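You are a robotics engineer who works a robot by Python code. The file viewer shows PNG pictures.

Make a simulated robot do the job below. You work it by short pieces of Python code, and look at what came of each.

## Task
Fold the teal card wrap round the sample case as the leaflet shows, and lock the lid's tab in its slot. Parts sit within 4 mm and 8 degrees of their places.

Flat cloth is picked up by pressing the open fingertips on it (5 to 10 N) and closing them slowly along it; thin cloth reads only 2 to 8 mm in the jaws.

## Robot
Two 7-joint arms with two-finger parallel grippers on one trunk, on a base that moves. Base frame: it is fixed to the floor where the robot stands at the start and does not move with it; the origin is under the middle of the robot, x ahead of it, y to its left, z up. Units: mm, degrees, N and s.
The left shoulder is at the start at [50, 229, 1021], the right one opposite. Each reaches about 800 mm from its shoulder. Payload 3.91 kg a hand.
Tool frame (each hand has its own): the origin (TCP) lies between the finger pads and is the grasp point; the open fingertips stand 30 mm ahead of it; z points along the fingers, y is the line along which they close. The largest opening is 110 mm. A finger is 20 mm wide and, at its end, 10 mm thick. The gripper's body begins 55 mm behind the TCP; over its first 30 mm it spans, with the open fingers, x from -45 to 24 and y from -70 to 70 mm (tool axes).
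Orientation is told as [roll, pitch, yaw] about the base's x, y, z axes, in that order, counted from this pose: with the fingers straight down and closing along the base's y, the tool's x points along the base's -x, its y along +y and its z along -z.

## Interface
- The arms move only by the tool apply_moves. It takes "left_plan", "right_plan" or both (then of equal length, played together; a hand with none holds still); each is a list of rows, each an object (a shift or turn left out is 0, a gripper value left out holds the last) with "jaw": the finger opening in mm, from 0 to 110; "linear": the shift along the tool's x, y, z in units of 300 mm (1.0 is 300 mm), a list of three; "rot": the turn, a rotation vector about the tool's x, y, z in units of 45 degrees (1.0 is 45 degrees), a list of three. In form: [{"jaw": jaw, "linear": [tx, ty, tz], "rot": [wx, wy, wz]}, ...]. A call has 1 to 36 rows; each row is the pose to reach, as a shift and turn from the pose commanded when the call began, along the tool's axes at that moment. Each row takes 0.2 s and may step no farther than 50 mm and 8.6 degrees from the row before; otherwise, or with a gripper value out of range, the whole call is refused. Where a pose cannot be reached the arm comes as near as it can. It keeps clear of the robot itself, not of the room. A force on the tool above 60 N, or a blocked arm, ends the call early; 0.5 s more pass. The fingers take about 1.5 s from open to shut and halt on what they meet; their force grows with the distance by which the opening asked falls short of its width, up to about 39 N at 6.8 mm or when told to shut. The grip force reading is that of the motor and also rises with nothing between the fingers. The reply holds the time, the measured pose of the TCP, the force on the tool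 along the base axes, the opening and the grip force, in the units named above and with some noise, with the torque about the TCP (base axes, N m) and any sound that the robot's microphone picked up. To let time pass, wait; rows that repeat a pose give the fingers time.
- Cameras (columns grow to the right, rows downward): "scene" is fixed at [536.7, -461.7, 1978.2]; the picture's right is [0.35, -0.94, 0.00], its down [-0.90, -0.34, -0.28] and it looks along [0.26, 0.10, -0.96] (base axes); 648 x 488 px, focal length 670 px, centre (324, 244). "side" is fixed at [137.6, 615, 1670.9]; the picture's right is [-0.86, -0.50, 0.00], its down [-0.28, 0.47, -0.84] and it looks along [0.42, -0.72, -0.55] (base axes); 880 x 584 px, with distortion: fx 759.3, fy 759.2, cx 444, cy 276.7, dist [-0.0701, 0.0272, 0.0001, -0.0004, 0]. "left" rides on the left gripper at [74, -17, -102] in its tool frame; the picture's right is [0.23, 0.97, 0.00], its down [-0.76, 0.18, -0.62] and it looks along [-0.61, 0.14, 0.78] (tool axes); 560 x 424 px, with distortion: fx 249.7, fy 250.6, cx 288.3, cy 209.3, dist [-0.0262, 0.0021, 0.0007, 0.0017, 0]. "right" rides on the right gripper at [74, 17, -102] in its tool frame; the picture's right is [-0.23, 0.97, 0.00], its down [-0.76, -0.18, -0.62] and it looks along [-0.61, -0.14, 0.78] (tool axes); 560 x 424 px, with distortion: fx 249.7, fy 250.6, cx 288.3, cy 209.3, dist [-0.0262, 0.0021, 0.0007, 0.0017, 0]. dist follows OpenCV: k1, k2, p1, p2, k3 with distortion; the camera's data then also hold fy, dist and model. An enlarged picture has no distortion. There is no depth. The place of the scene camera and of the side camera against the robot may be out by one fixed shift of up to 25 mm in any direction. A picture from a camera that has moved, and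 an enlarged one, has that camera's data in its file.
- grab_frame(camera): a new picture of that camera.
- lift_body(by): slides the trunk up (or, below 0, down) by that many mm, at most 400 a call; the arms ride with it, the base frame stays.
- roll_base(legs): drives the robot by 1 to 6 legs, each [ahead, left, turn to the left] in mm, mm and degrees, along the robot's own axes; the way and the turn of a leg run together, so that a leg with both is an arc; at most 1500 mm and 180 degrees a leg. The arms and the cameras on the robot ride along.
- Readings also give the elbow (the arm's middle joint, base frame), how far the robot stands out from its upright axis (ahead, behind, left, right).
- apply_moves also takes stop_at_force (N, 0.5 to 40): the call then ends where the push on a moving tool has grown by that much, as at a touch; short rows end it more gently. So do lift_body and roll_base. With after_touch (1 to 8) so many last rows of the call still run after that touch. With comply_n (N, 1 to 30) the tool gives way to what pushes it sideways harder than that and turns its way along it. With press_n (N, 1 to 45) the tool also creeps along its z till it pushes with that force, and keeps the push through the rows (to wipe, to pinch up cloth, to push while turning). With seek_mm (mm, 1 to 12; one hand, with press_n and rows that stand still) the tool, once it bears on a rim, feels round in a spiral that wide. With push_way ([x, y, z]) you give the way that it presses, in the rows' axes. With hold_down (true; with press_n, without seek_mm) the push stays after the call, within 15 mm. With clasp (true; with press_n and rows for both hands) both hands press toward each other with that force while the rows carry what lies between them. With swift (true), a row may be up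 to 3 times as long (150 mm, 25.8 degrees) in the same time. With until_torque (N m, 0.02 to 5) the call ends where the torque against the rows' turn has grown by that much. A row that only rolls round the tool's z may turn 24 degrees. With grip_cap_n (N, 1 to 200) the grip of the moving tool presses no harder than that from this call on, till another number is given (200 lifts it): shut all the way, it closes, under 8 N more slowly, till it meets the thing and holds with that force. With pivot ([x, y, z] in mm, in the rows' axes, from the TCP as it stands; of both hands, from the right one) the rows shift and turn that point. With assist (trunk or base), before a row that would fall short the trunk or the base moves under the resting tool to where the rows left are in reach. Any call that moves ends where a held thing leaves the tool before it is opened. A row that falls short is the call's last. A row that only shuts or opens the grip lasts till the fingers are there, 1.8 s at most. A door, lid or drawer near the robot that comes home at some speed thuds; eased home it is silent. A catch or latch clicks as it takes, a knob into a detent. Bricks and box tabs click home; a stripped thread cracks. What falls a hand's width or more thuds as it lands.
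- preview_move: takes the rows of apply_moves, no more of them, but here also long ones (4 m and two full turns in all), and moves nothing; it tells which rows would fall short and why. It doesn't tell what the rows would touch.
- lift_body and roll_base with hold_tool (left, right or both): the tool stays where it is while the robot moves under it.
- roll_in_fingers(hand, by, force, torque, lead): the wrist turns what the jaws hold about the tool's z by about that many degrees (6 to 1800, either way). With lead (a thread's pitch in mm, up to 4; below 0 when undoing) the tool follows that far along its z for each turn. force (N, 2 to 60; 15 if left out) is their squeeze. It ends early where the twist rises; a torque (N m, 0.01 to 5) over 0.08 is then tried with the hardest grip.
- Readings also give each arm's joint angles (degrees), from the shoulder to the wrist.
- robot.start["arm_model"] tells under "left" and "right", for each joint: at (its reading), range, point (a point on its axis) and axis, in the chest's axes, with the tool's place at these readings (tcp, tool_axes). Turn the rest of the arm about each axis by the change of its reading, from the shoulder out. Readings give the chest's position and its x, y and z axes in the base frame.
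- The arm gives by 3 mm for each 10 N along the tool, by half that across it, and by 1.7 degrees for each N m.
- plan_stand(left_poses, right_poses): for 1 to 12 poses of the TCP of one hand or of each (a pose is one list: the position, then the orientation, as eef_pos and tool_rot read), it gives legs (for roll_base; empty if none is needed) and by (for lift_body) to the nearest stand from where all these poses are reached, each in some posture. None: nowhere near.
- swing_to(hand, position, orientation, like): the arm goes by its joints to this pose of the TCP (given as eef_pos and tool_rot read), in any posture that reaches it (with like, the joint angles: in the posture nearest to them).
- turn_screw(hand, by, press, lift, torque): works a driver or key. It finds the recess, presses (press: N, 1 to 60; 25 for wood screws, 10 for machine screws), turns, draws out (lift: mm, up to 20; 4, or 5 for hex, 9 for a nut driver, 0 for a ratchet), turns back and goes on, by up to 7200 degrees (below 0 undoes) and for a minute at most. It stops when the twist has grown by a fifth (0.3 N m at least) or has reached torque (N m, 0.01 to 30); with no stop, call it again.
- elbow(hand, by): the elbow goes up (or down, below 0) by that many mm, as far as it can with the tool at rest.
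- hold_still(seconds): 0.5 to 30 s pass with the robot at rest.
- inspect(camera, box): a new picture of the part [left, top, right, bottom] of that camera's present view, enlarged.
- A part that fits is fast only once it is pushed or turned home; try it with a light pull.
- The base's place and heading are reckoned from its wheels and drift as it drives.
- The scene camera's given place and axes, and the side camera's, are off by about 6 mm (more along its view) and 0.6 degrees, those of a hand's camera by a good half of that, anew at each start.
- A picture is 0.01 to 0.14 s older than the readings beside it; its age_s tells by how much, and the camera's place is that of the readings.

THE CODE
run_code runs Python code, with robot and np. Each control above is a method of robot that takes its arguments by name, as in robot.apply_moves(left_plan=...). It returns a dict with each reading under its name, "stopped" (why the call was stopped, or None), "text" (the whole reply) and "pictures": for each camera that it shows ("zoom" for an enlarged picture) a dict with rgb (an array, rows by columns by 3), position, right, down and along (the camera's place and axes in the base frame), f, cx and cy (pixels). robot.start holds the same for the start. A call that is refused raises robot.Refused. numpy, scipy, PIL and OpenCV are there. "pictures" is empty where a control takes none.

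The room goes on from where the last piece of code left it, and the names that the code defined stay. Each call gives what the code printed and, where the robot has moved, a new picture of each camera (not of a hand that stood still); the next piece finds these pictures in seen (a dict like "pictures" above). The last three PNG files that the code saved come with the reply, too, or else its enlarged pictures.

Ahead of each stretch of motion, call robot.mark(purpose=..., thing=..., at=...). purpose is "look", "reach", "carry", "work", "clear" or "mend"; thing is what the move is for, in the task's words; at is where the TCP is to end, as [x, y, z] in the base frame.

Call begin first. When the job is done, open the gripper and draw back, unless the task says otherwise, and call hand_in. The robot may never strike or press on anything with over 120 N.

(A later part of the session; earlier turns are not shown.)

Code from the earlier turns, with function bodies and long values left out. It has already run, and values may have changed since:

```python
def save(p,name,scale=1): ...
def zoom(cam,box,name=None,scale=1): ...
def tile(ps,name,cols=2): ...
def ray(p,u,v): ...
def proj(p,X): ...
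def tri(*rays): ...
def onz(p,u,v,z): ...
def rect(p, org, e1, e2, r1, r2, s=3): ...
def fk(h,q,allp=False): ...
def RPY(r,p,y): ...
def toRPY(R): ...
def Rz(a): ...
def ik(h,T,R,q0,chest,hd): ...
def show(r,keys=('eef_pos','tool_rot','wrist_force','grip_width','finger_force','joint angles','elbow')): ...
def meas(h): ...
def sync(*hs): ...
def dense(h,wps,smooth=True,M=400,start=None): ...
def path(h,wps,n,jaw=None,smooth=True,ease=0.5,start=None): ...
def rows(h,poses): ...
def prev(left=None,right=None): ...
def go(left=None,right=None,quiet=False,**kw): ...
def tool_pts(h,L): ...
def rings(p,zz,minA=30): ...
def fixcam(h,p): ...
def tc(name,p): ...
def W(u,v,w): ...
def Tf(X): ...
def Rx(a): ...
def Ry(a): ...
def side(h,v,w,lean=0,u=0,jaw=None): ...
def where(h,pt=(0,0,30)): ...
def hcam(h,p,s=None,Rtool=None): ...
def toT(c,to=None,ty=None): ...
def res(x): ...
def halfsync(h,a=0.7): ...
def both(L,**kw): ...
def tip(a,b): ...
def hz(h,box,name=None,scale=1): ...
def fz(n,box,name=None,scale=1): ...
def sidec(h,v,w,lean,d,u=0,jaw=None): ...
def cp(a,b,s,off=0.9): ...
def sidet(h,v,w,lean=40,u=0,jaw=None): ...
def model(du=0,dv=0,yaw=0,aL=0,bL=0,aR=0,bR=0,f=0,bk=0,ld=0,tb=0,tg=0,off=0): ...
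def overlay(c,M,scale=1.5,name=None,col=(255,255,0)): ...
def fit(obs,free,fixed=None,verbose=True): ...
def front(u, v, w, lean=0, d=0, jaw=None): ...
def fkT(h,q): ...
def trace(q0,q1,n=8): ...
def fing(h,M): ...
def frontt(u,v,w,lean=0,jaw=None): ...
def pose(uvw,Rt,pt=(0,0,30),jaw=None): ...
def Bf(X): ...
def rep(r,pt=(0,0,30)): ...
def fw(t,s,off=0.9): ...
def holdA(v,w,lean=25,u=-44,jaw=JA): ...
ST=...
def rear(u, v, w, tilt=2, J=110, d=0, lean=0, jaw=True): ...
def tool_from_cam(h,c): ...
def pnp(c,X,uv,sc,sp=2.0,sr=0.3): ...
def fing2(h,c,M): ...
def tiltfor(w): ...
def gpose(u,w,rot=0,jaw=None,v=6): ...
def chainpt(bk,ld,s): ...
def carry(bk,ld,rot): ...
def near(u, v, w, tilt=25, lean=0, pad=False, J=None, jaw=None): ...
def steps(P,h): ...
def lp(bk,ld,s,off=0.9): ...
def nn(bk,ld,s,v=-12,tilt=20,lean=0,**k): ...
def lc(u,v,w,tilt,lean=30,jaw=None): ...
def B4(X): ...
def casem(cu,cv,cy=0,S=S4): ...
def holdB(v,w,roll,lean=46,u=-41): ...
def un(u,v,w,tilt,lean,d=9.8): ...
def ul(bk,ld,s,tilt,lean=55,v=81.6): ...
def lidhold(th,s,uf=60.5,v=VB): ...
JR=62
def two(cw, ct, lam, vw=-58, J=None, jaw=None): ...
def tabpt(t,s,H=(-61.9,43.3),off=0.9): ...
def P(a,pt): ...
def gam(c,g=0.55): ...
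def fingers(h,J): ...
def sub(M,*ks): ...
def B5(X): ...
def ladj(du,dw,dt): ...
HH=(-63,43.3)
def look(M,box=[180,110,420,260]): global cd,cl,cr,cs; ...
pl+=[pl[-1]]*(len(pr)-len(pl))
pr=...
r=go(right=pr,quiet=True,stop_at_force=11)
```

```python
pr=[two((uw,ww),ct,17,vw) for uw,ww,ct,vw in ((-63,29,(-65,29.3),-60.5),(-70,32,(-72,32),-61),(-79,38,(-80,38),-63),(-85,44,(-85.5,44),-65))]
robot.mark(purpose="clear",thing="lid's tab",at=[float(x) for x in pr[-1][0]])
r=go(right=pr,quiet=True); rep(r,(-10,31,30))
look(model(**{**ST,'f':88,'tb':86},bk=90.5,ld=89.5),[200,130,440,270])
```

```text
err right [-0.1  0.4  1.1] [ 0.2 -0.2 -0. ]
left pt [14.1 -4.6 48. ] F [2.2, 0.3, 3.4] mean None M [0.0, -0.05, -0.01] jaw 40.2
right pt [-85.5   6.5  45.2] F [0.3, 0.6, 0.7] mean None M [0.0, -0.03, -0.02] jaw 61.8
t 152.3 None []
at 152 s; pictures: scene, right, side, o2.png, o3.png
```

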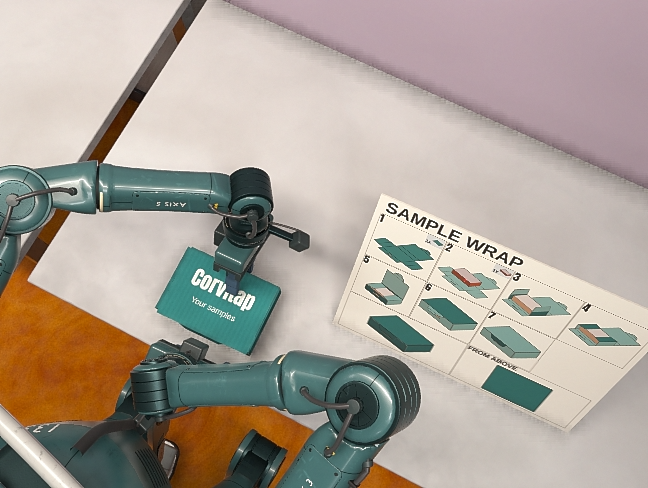

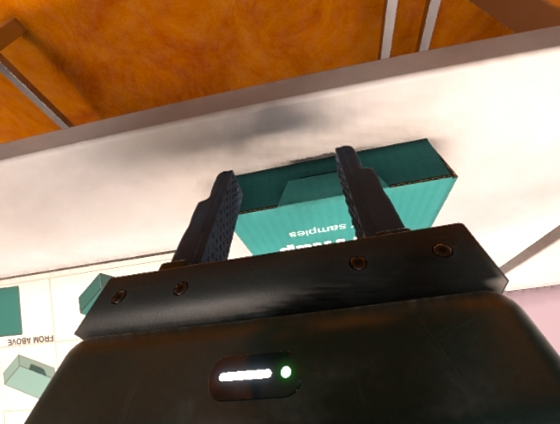

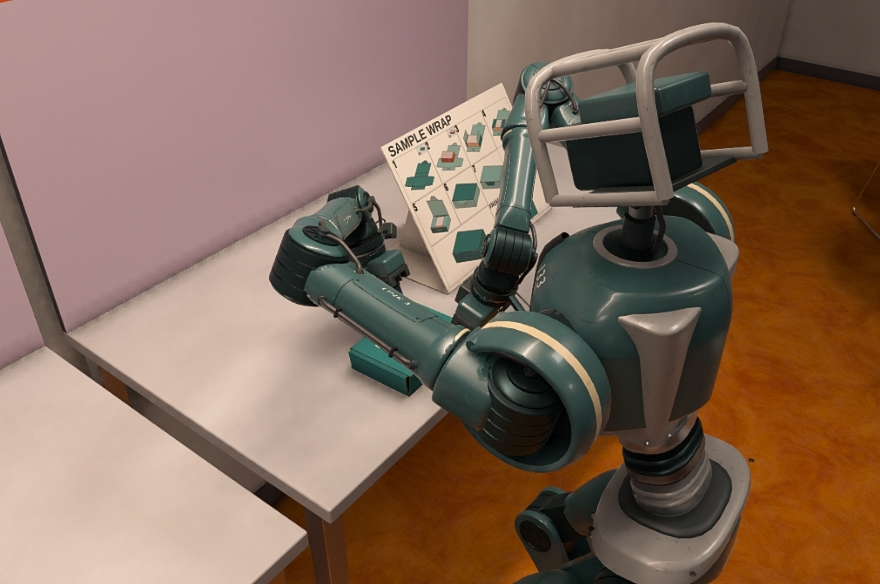

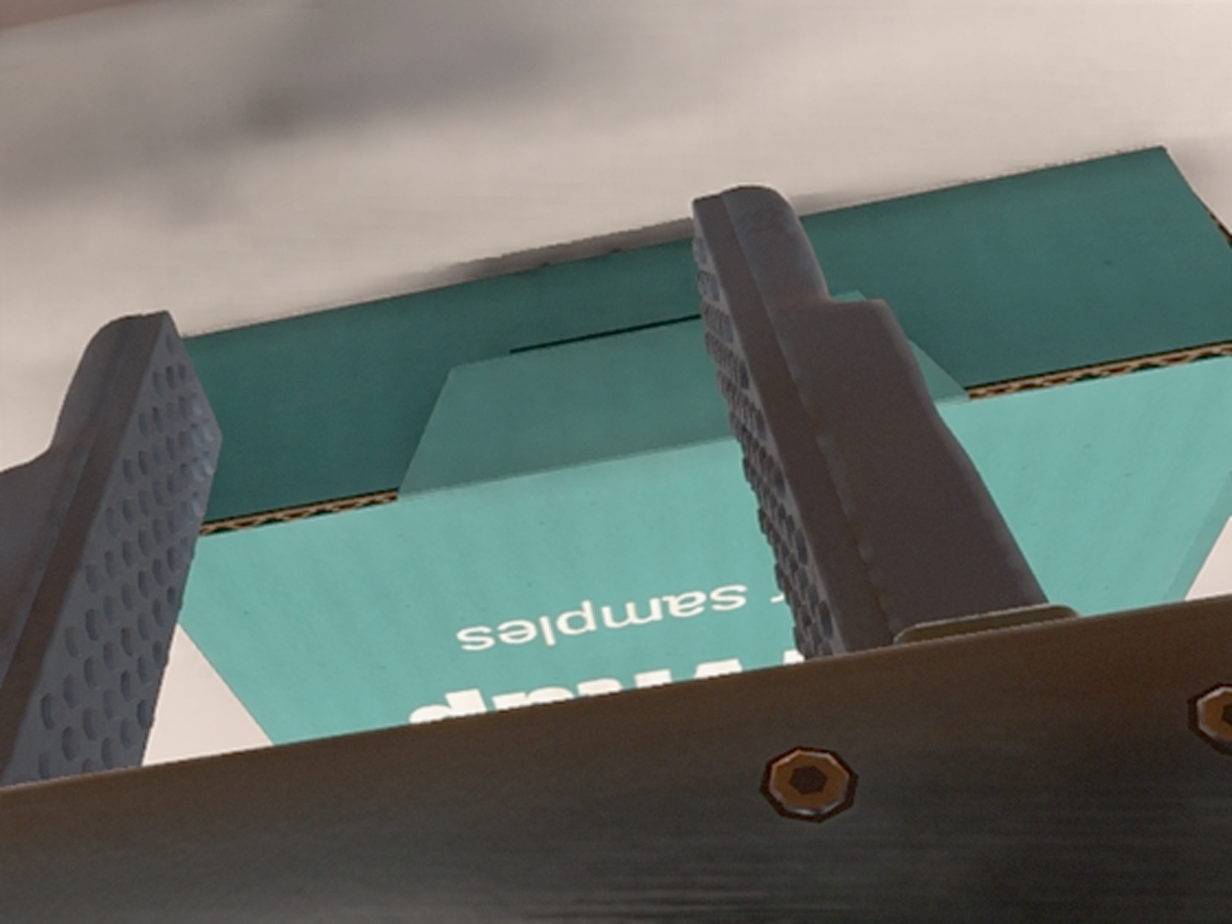

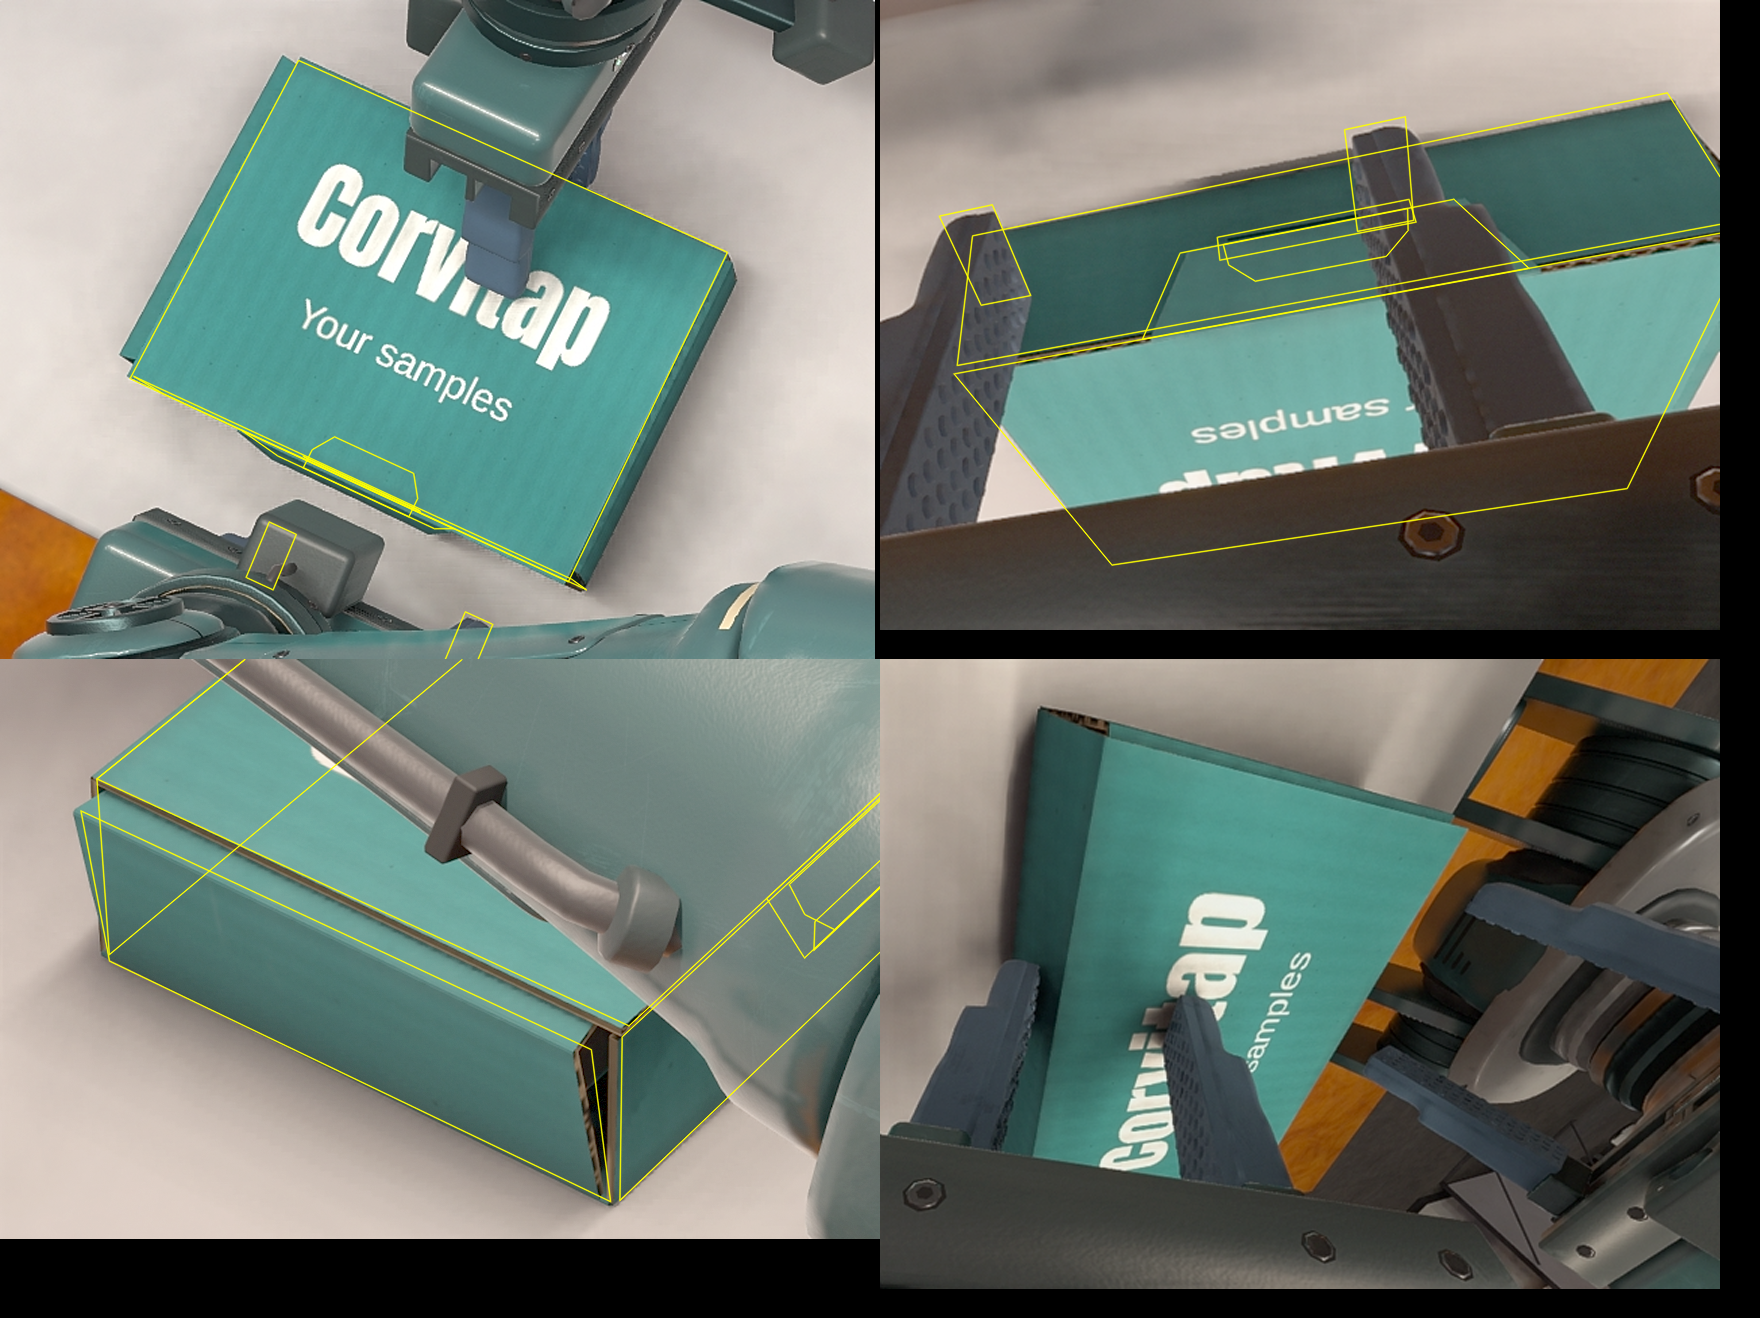

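```python
cs3=fz('scene',[140,235,300,365]); cd3=fz('side',[340,335,430,400]); cl3=hz('left',[235,5,315,65]); cs4=fz('scene',[228,325,276,361]); cs5=fz('scene',[256,272,304,308])
overlay(gam(cs3,0.8),{},2,'o1.png');overlay(gam(cd3),{},1.4,'o2.png'); tile([overlay(gam(cl3),{},1.15),gam(cs4),gam(cs5)],'o3.png')
```

```text
at 152 s; pictures: o1.png, o2.png, o3.png
```

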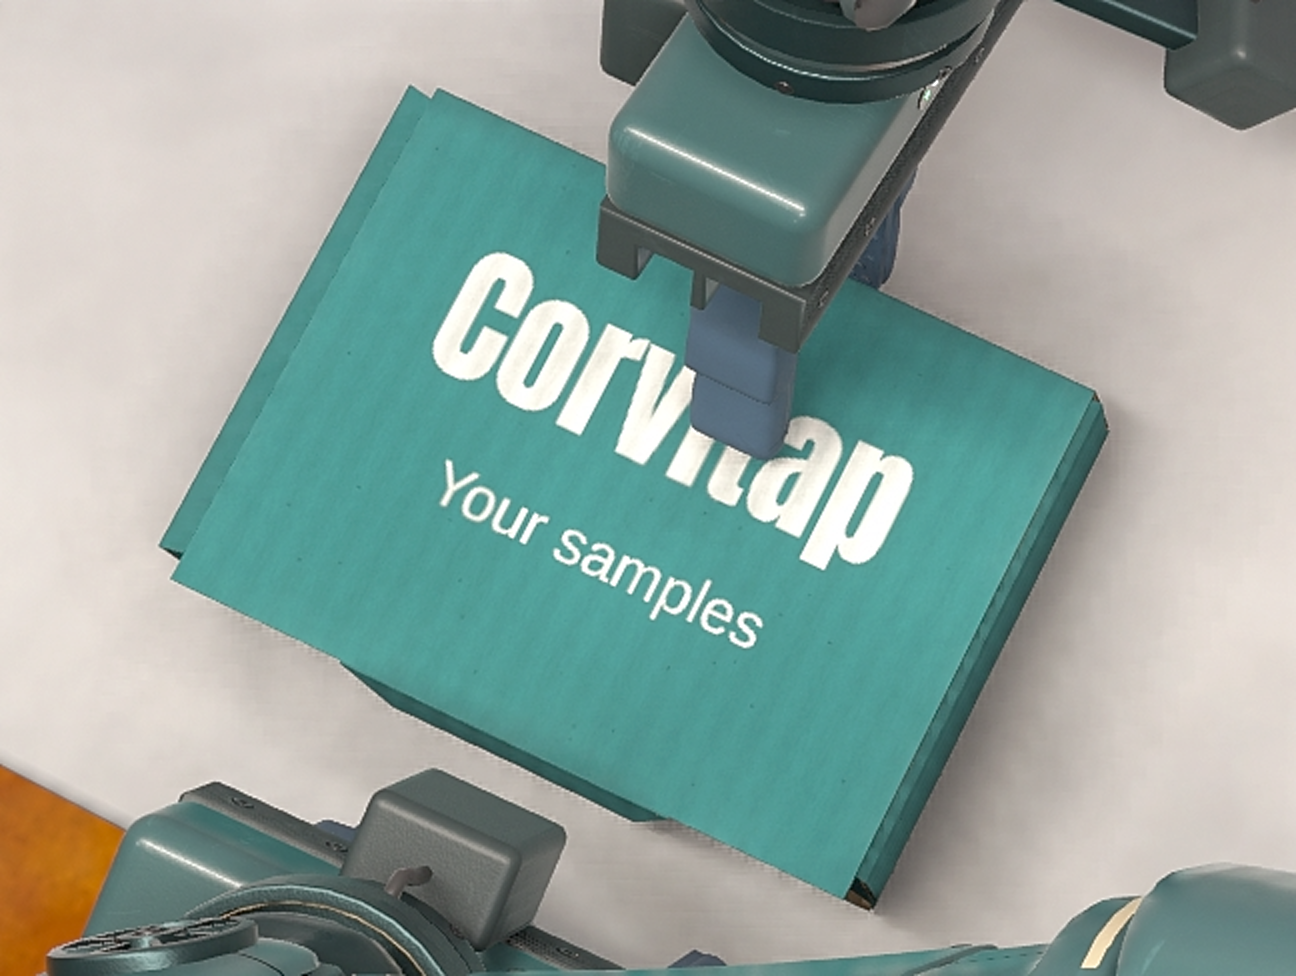

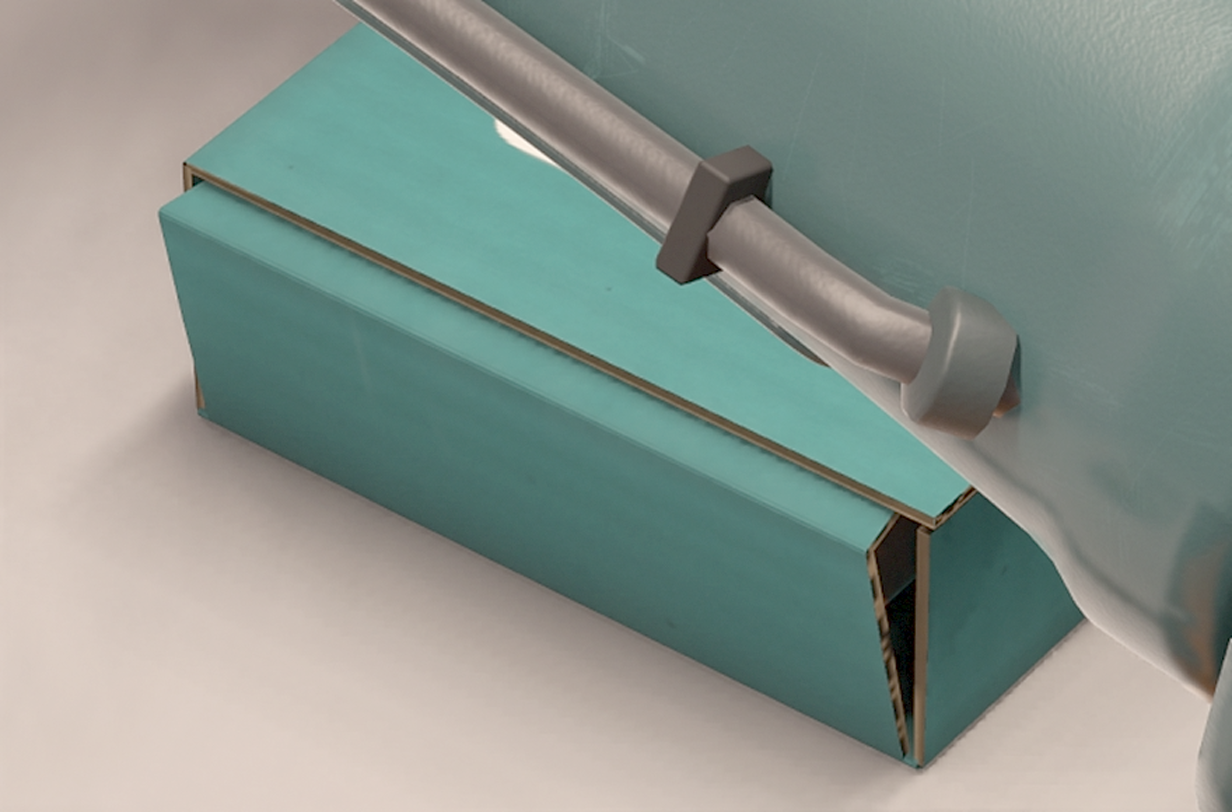

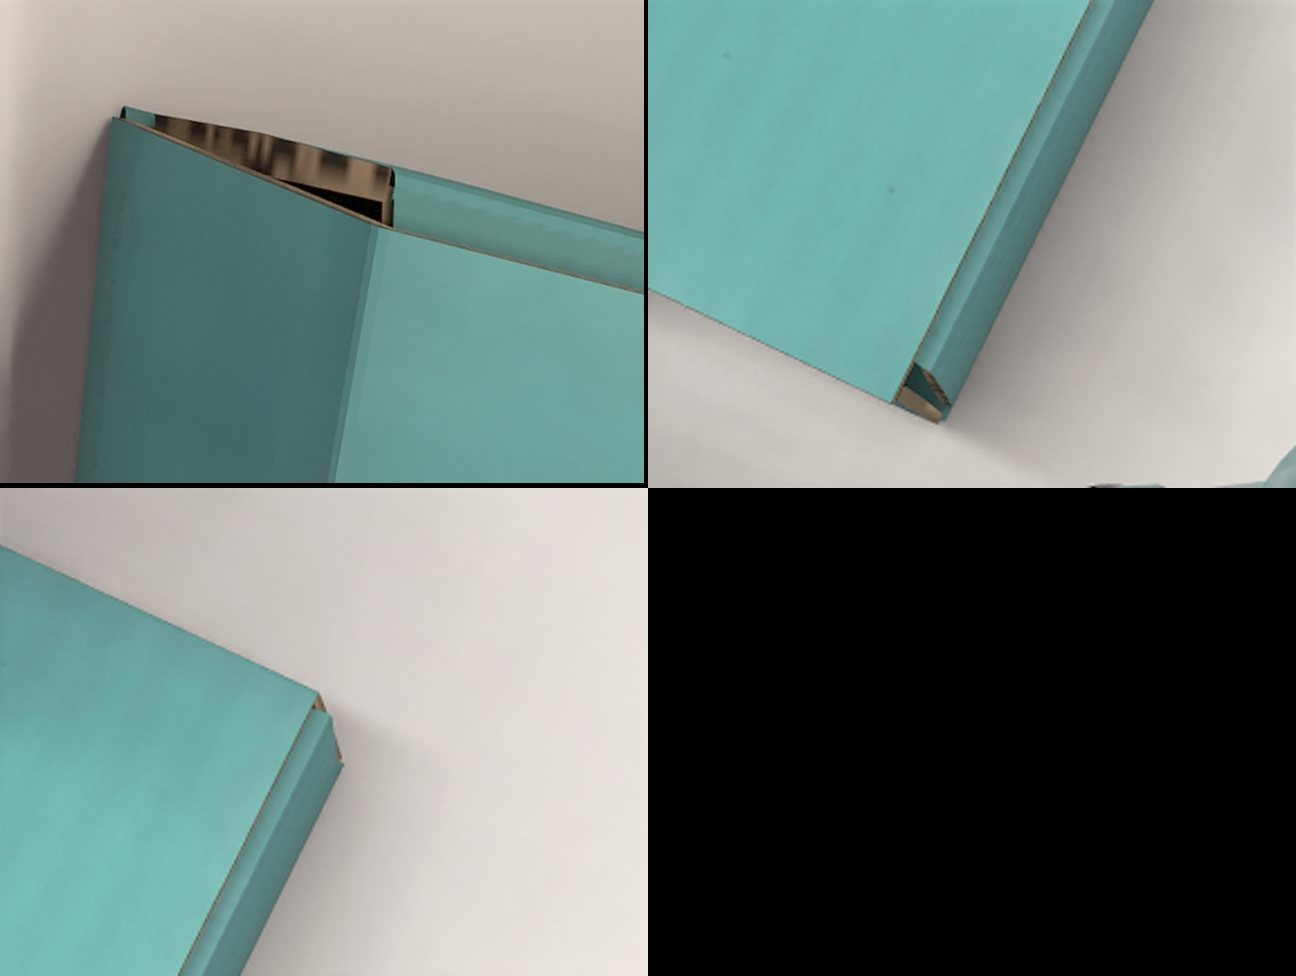

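```python
obs=[(cs3,2,'lid',0,(437,91)),(cs3,2,'lid',1,(172,578)),(cs3,2,'lid',2,(843,897)),(cs3,2,'lid',3,(1092,393)),(cs3,2,'tab',1,(394,704)),(cs3,2,'tab',2,(639,818)),(cs3,2,'tab',0,(341,659)),(cs3,2,'wallL',1,(414,88)),(cs3,2,'wallL',2,(163,547)),(cs3,2,'front',3,(873,908)),(cs3,2,'back',3,(1106,429)),
(cs4,1,'wallR',2,(929-648,369)),(cs5,1,'wallR',1,(327,715-488)),
(cd3,1.4,'lid',0,(188,168)),(cd3,1.4,'lid',1,(934,522)),(cd3,1.4,'front',1,(924,531)),(cd3,1.4,'front',0,(920,763)),(cd3,1.4,'back',0,(199,407)),(cd3,1.4,'wallL',2,(871,552)),(cd3,1.4,'wallL',1,(163,211))]
S6=fit(obs,dict(du=-1,dv=1,yaw=2,aL=85,aR=88,f=88,bk=90,ld=89,tb=85),dict(tg=97.5,bL=95,bR=90))
M=model(**S6)
for k in ('wallL','wallR','tab'): print(k,(M[k][1]-[S6['du'],S6['dv'],0])@Rz(S6['yaw']))
```

```text
{'du': -0.0, 'dv': 1.0, 'yaw': 1.7, 'aL': 83.1, 'aR': 88.9, 'f': 87.7, 'bk': 91.5, 'ld': 88.8, 'tb': 82.9} res [-0.2 -0.1  0.1  0.  -0.1  0.1  0.1 -0.   0.4 -0.1 -0.7 -0.   0.4  0.1  0.  -0.9 -0.4  0.5 -0.3 -0.3  0.2  0.1 -0.4  0.6  0.4 -0.7  0.1 -0.6  0.2 -0.1 -0.1
  0.2 -0.1  0.1  0.4  0.4  0.7 -0.1 -0.4 -0.4]
wallL [58.3 87.7 40. ]
wallR [ 58.3 -83.8  40.3]
tab [-65.4  29.7  22.5]
at 152 s; pictures: none, as the robot has not moved
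```

```python
ST.update({k:S6[k] for k in ST})
cA=fz('scene',[175,312,223,348])
pr=[two((u-1,w),(u,w),17,vw) for u,w,vw in ((-79,36,-71),(-72,28.5,-78),(-67.5,25.3,-81),(-64.5,24.8,-81),(-61.5,24.5,-81),(-59,24.2,-81),(-56.5,24,-81),(-54.5,24,-81))]
r=prev(right=pr)
if 'short' not in r['text']:
    robot.mark(purpose="work",thing="lid's tab",at=[float(x) for x in pr[4][0]])
    r=go(right=pr,quiet=True,stop_at_force=12); rep(r,(-10,31,30))
    cB=fz('scene',[175,312,223,348]); tile([gam(cA),gam(cB)],'o1.png')
    look(model(**{**ST,'f':90,'tb':90},bk=90.5,ld=89.5),[200,110,440,250])
```

```text
preview: every row is in reach
  err right [-4.6 -1.  -1.2] [0.1 0.7 0.7]
left pt [15.4 -4.9 47.3] F [8.8, -1.0, 2.1] mean None M [-0.06, -0.13, -0.06] jaw 40.7
right pt [-59.7 -11.1  22.6] F [-9.9, 0.1, -0.4] mean None M [0.04, 0.27, 0.3] jaw 61.8
t 154.8 None []
at 155 s; pictures: scene, right, side, o1.png, o2.png, o3.png
```

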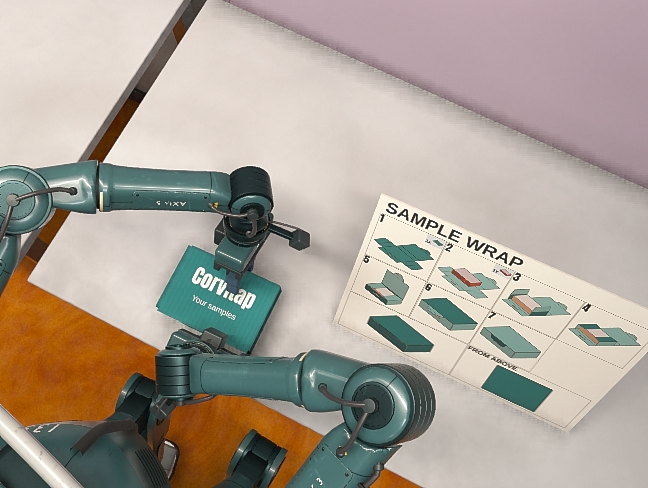

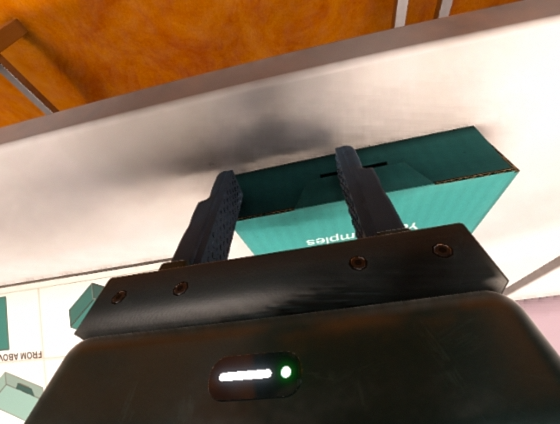

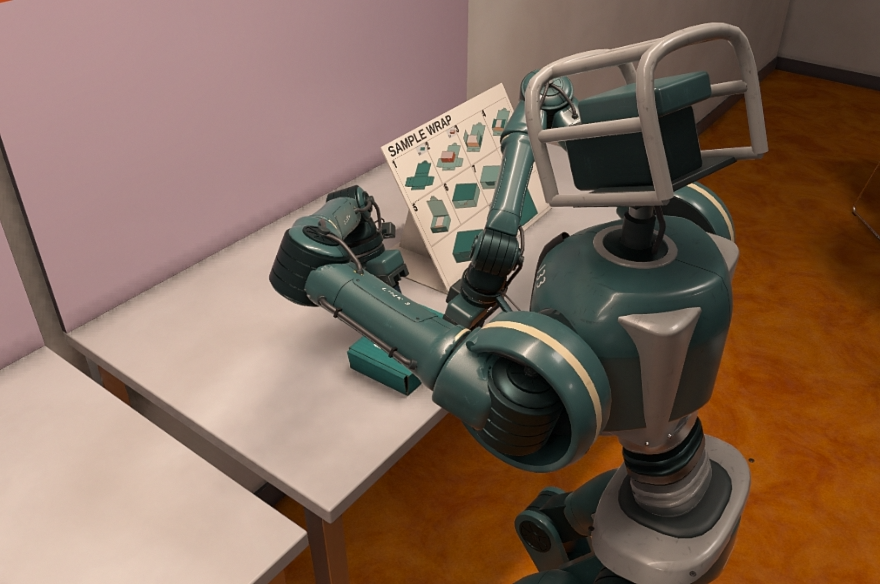

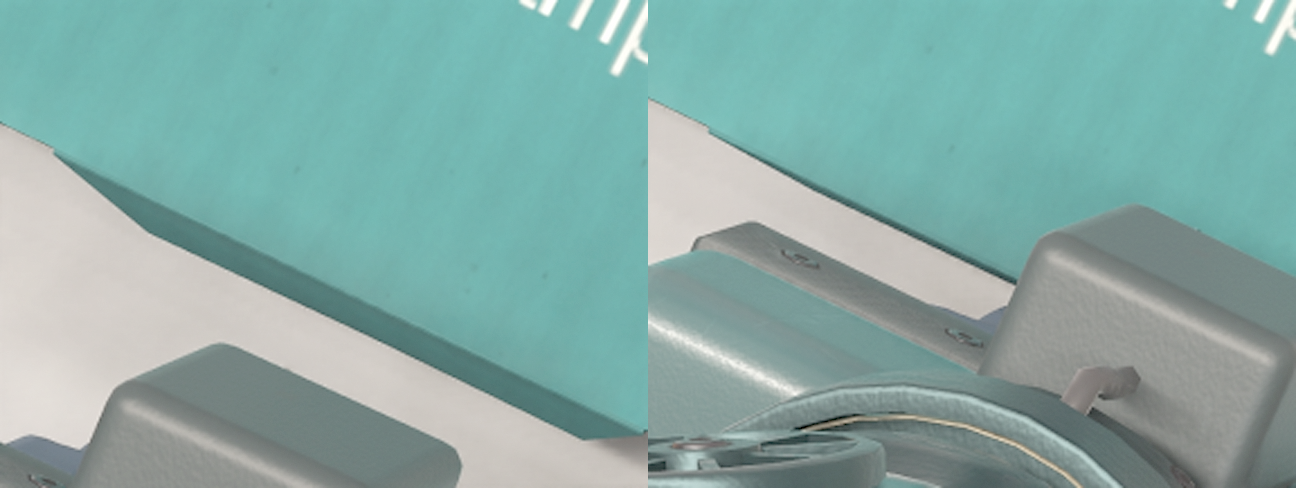

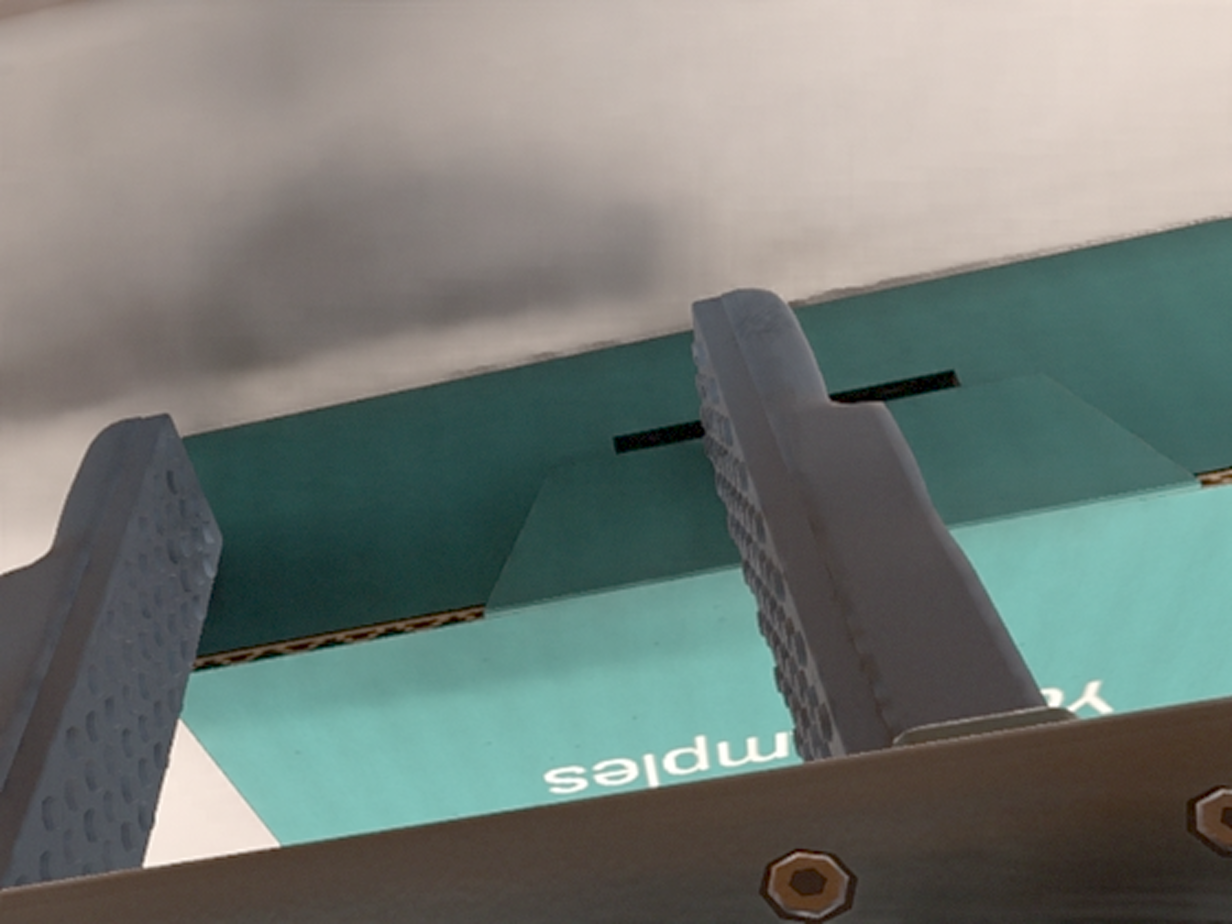

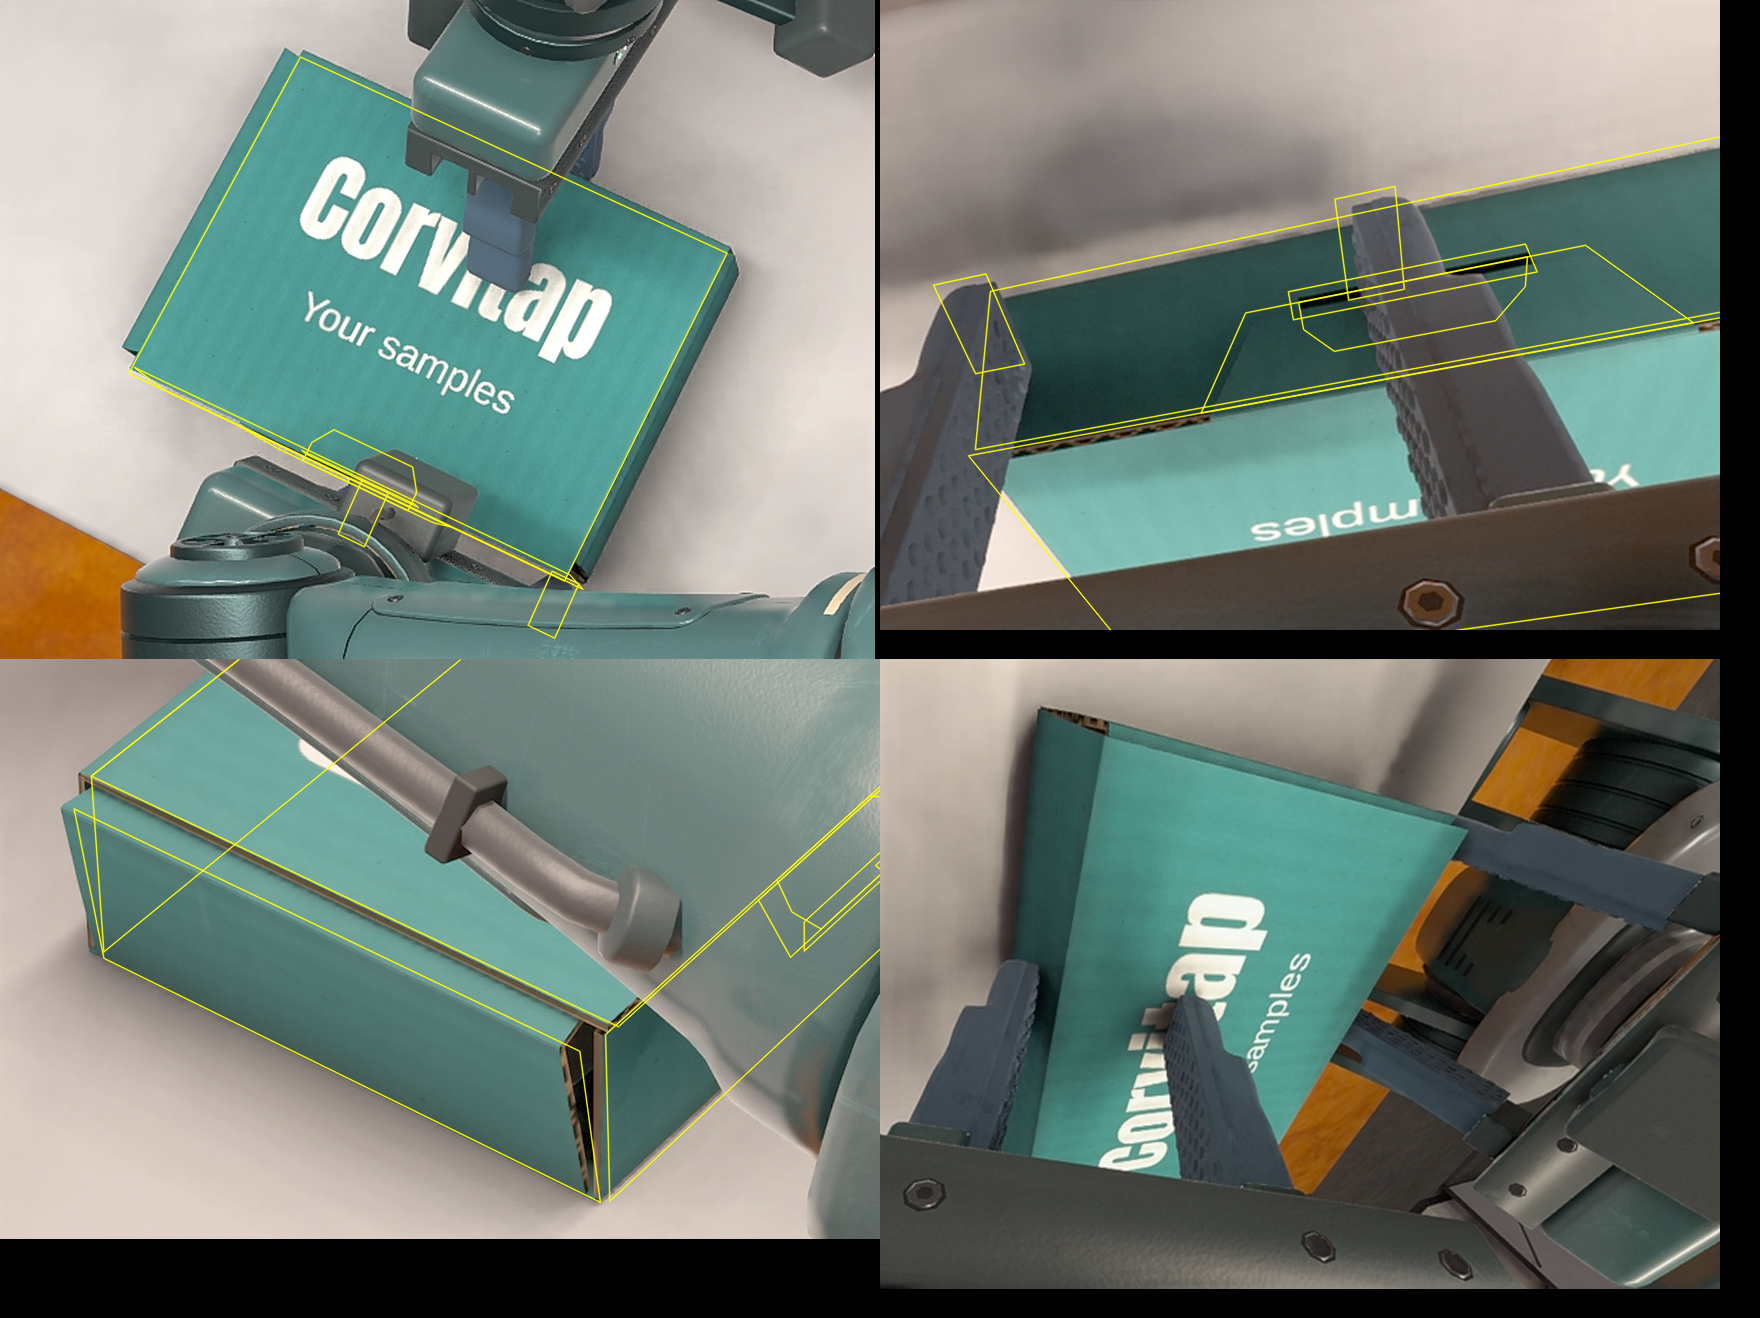

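```python
def tw2(cw,ct,vt,lam=17):
    a=two(cw,ct,lam,0); return two(cw,ct,lam,vt-P(a,(-10,JR/2,30))[1])
pr=[two((-62,24.5),(-61,24.5),17,-81)]
pr+=path('right',[tw2((-74,28),(-73,28),-4),tw2((-79,33),(-76,33),45),tw2((-80,33),(-71,33),92),tw2((-78,33),(-58,33),99),tw2((-76,33),(-48,33),94)],12,start=pr[-1][:2],ease=0.4)
print(steps(pr,'right'))
for a in pr: print(np.round(P(a,(-10,31,30))),np.round(P(a,(-10,41,30))),np.round(P(a,(-10,-31,30))))
r=prev(right=pr+[tw2((-76,33),(-48,33),82)])
if 'short' not in r['text']:
    robot.mark(purpose="reach",thing="left side wall of the card wrap",at=[float(x) for x in pr[-1][0]])
    r=go(right=pr,quiet=True); rep(r,(-10,31,30))
    cB=fz('scene',[175,312,223,348]); tile([gam(cA),gam(cB)],'o1.png')
    look(model(**ST,bk=91.5,ld=88.8),[140,110,400,270])
```

```text
[[ 6.5 11.5  8.9 14.2 18.  18.3 21.  17.3  8.8  6.6  3.9  3.1  2.9]
 [ 0.   0.   0.3  0.5  0.5  1.   1.8  1.8  3.4  4.   3.6  3.1  2.5]]
[-61. -10.  24.] [-61.  -0.  24.] [-62. -72.  24.]
[-71.  -6.  27.] [-71.   4.  27.] [-72. -68.  27.]
[-73.   2.  29.] [-73.  12.  29.] [-75. -60.  29.]
[-74.  16.  31.] [-74.  26.  31.] [-76. -46.  31.]
[-75.  34.  33.] [-75.  44.  33.] [-78. -28.  33.]
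[-76.  52.  33.] [-75.  62.  33.] [-79. -10.  33.]
[-75.  72.  33.] [-74.  82.  33.] [-80.  10.  33.]
[-72.  89.  33.] [-71.  99.  33.] [-79.  27.  33.]
[-68.  96.  33.] [-66. 105.  33.] [-78.  35.  33.]
[-61.  99.  33.] [-59. 109.  33.] [-77.  39.  33.]
[-56.  98.  33.] [-53. 108.  33.] [-75.  39.  33.]
[-52.  97.  33.] [-48. 106.  33.] [-74.  39.  33.]
[-48.  94.  33.] [-44. 103.  33.] [-72.  37.  33.]
preview: every row is in reach
  err right [-0.2 -1.3  0.3] [ 0.3 -0.2  0.1]
left pt [12.4 -5.8 47.5] F [1.3, -1.0, 2.9] mean None M [-0.01, -0.02, 0.01] jaw 40.7
right pt [-48.1  92.8  33.5] F [-0.4, 0.1, -0.8] mean None M [0.01, -0.03, 0.02] jaw 61.8
t 157.7 None []
at 158 s; pictures: scene, right, side, o1.png, o2.png, o3.png
```

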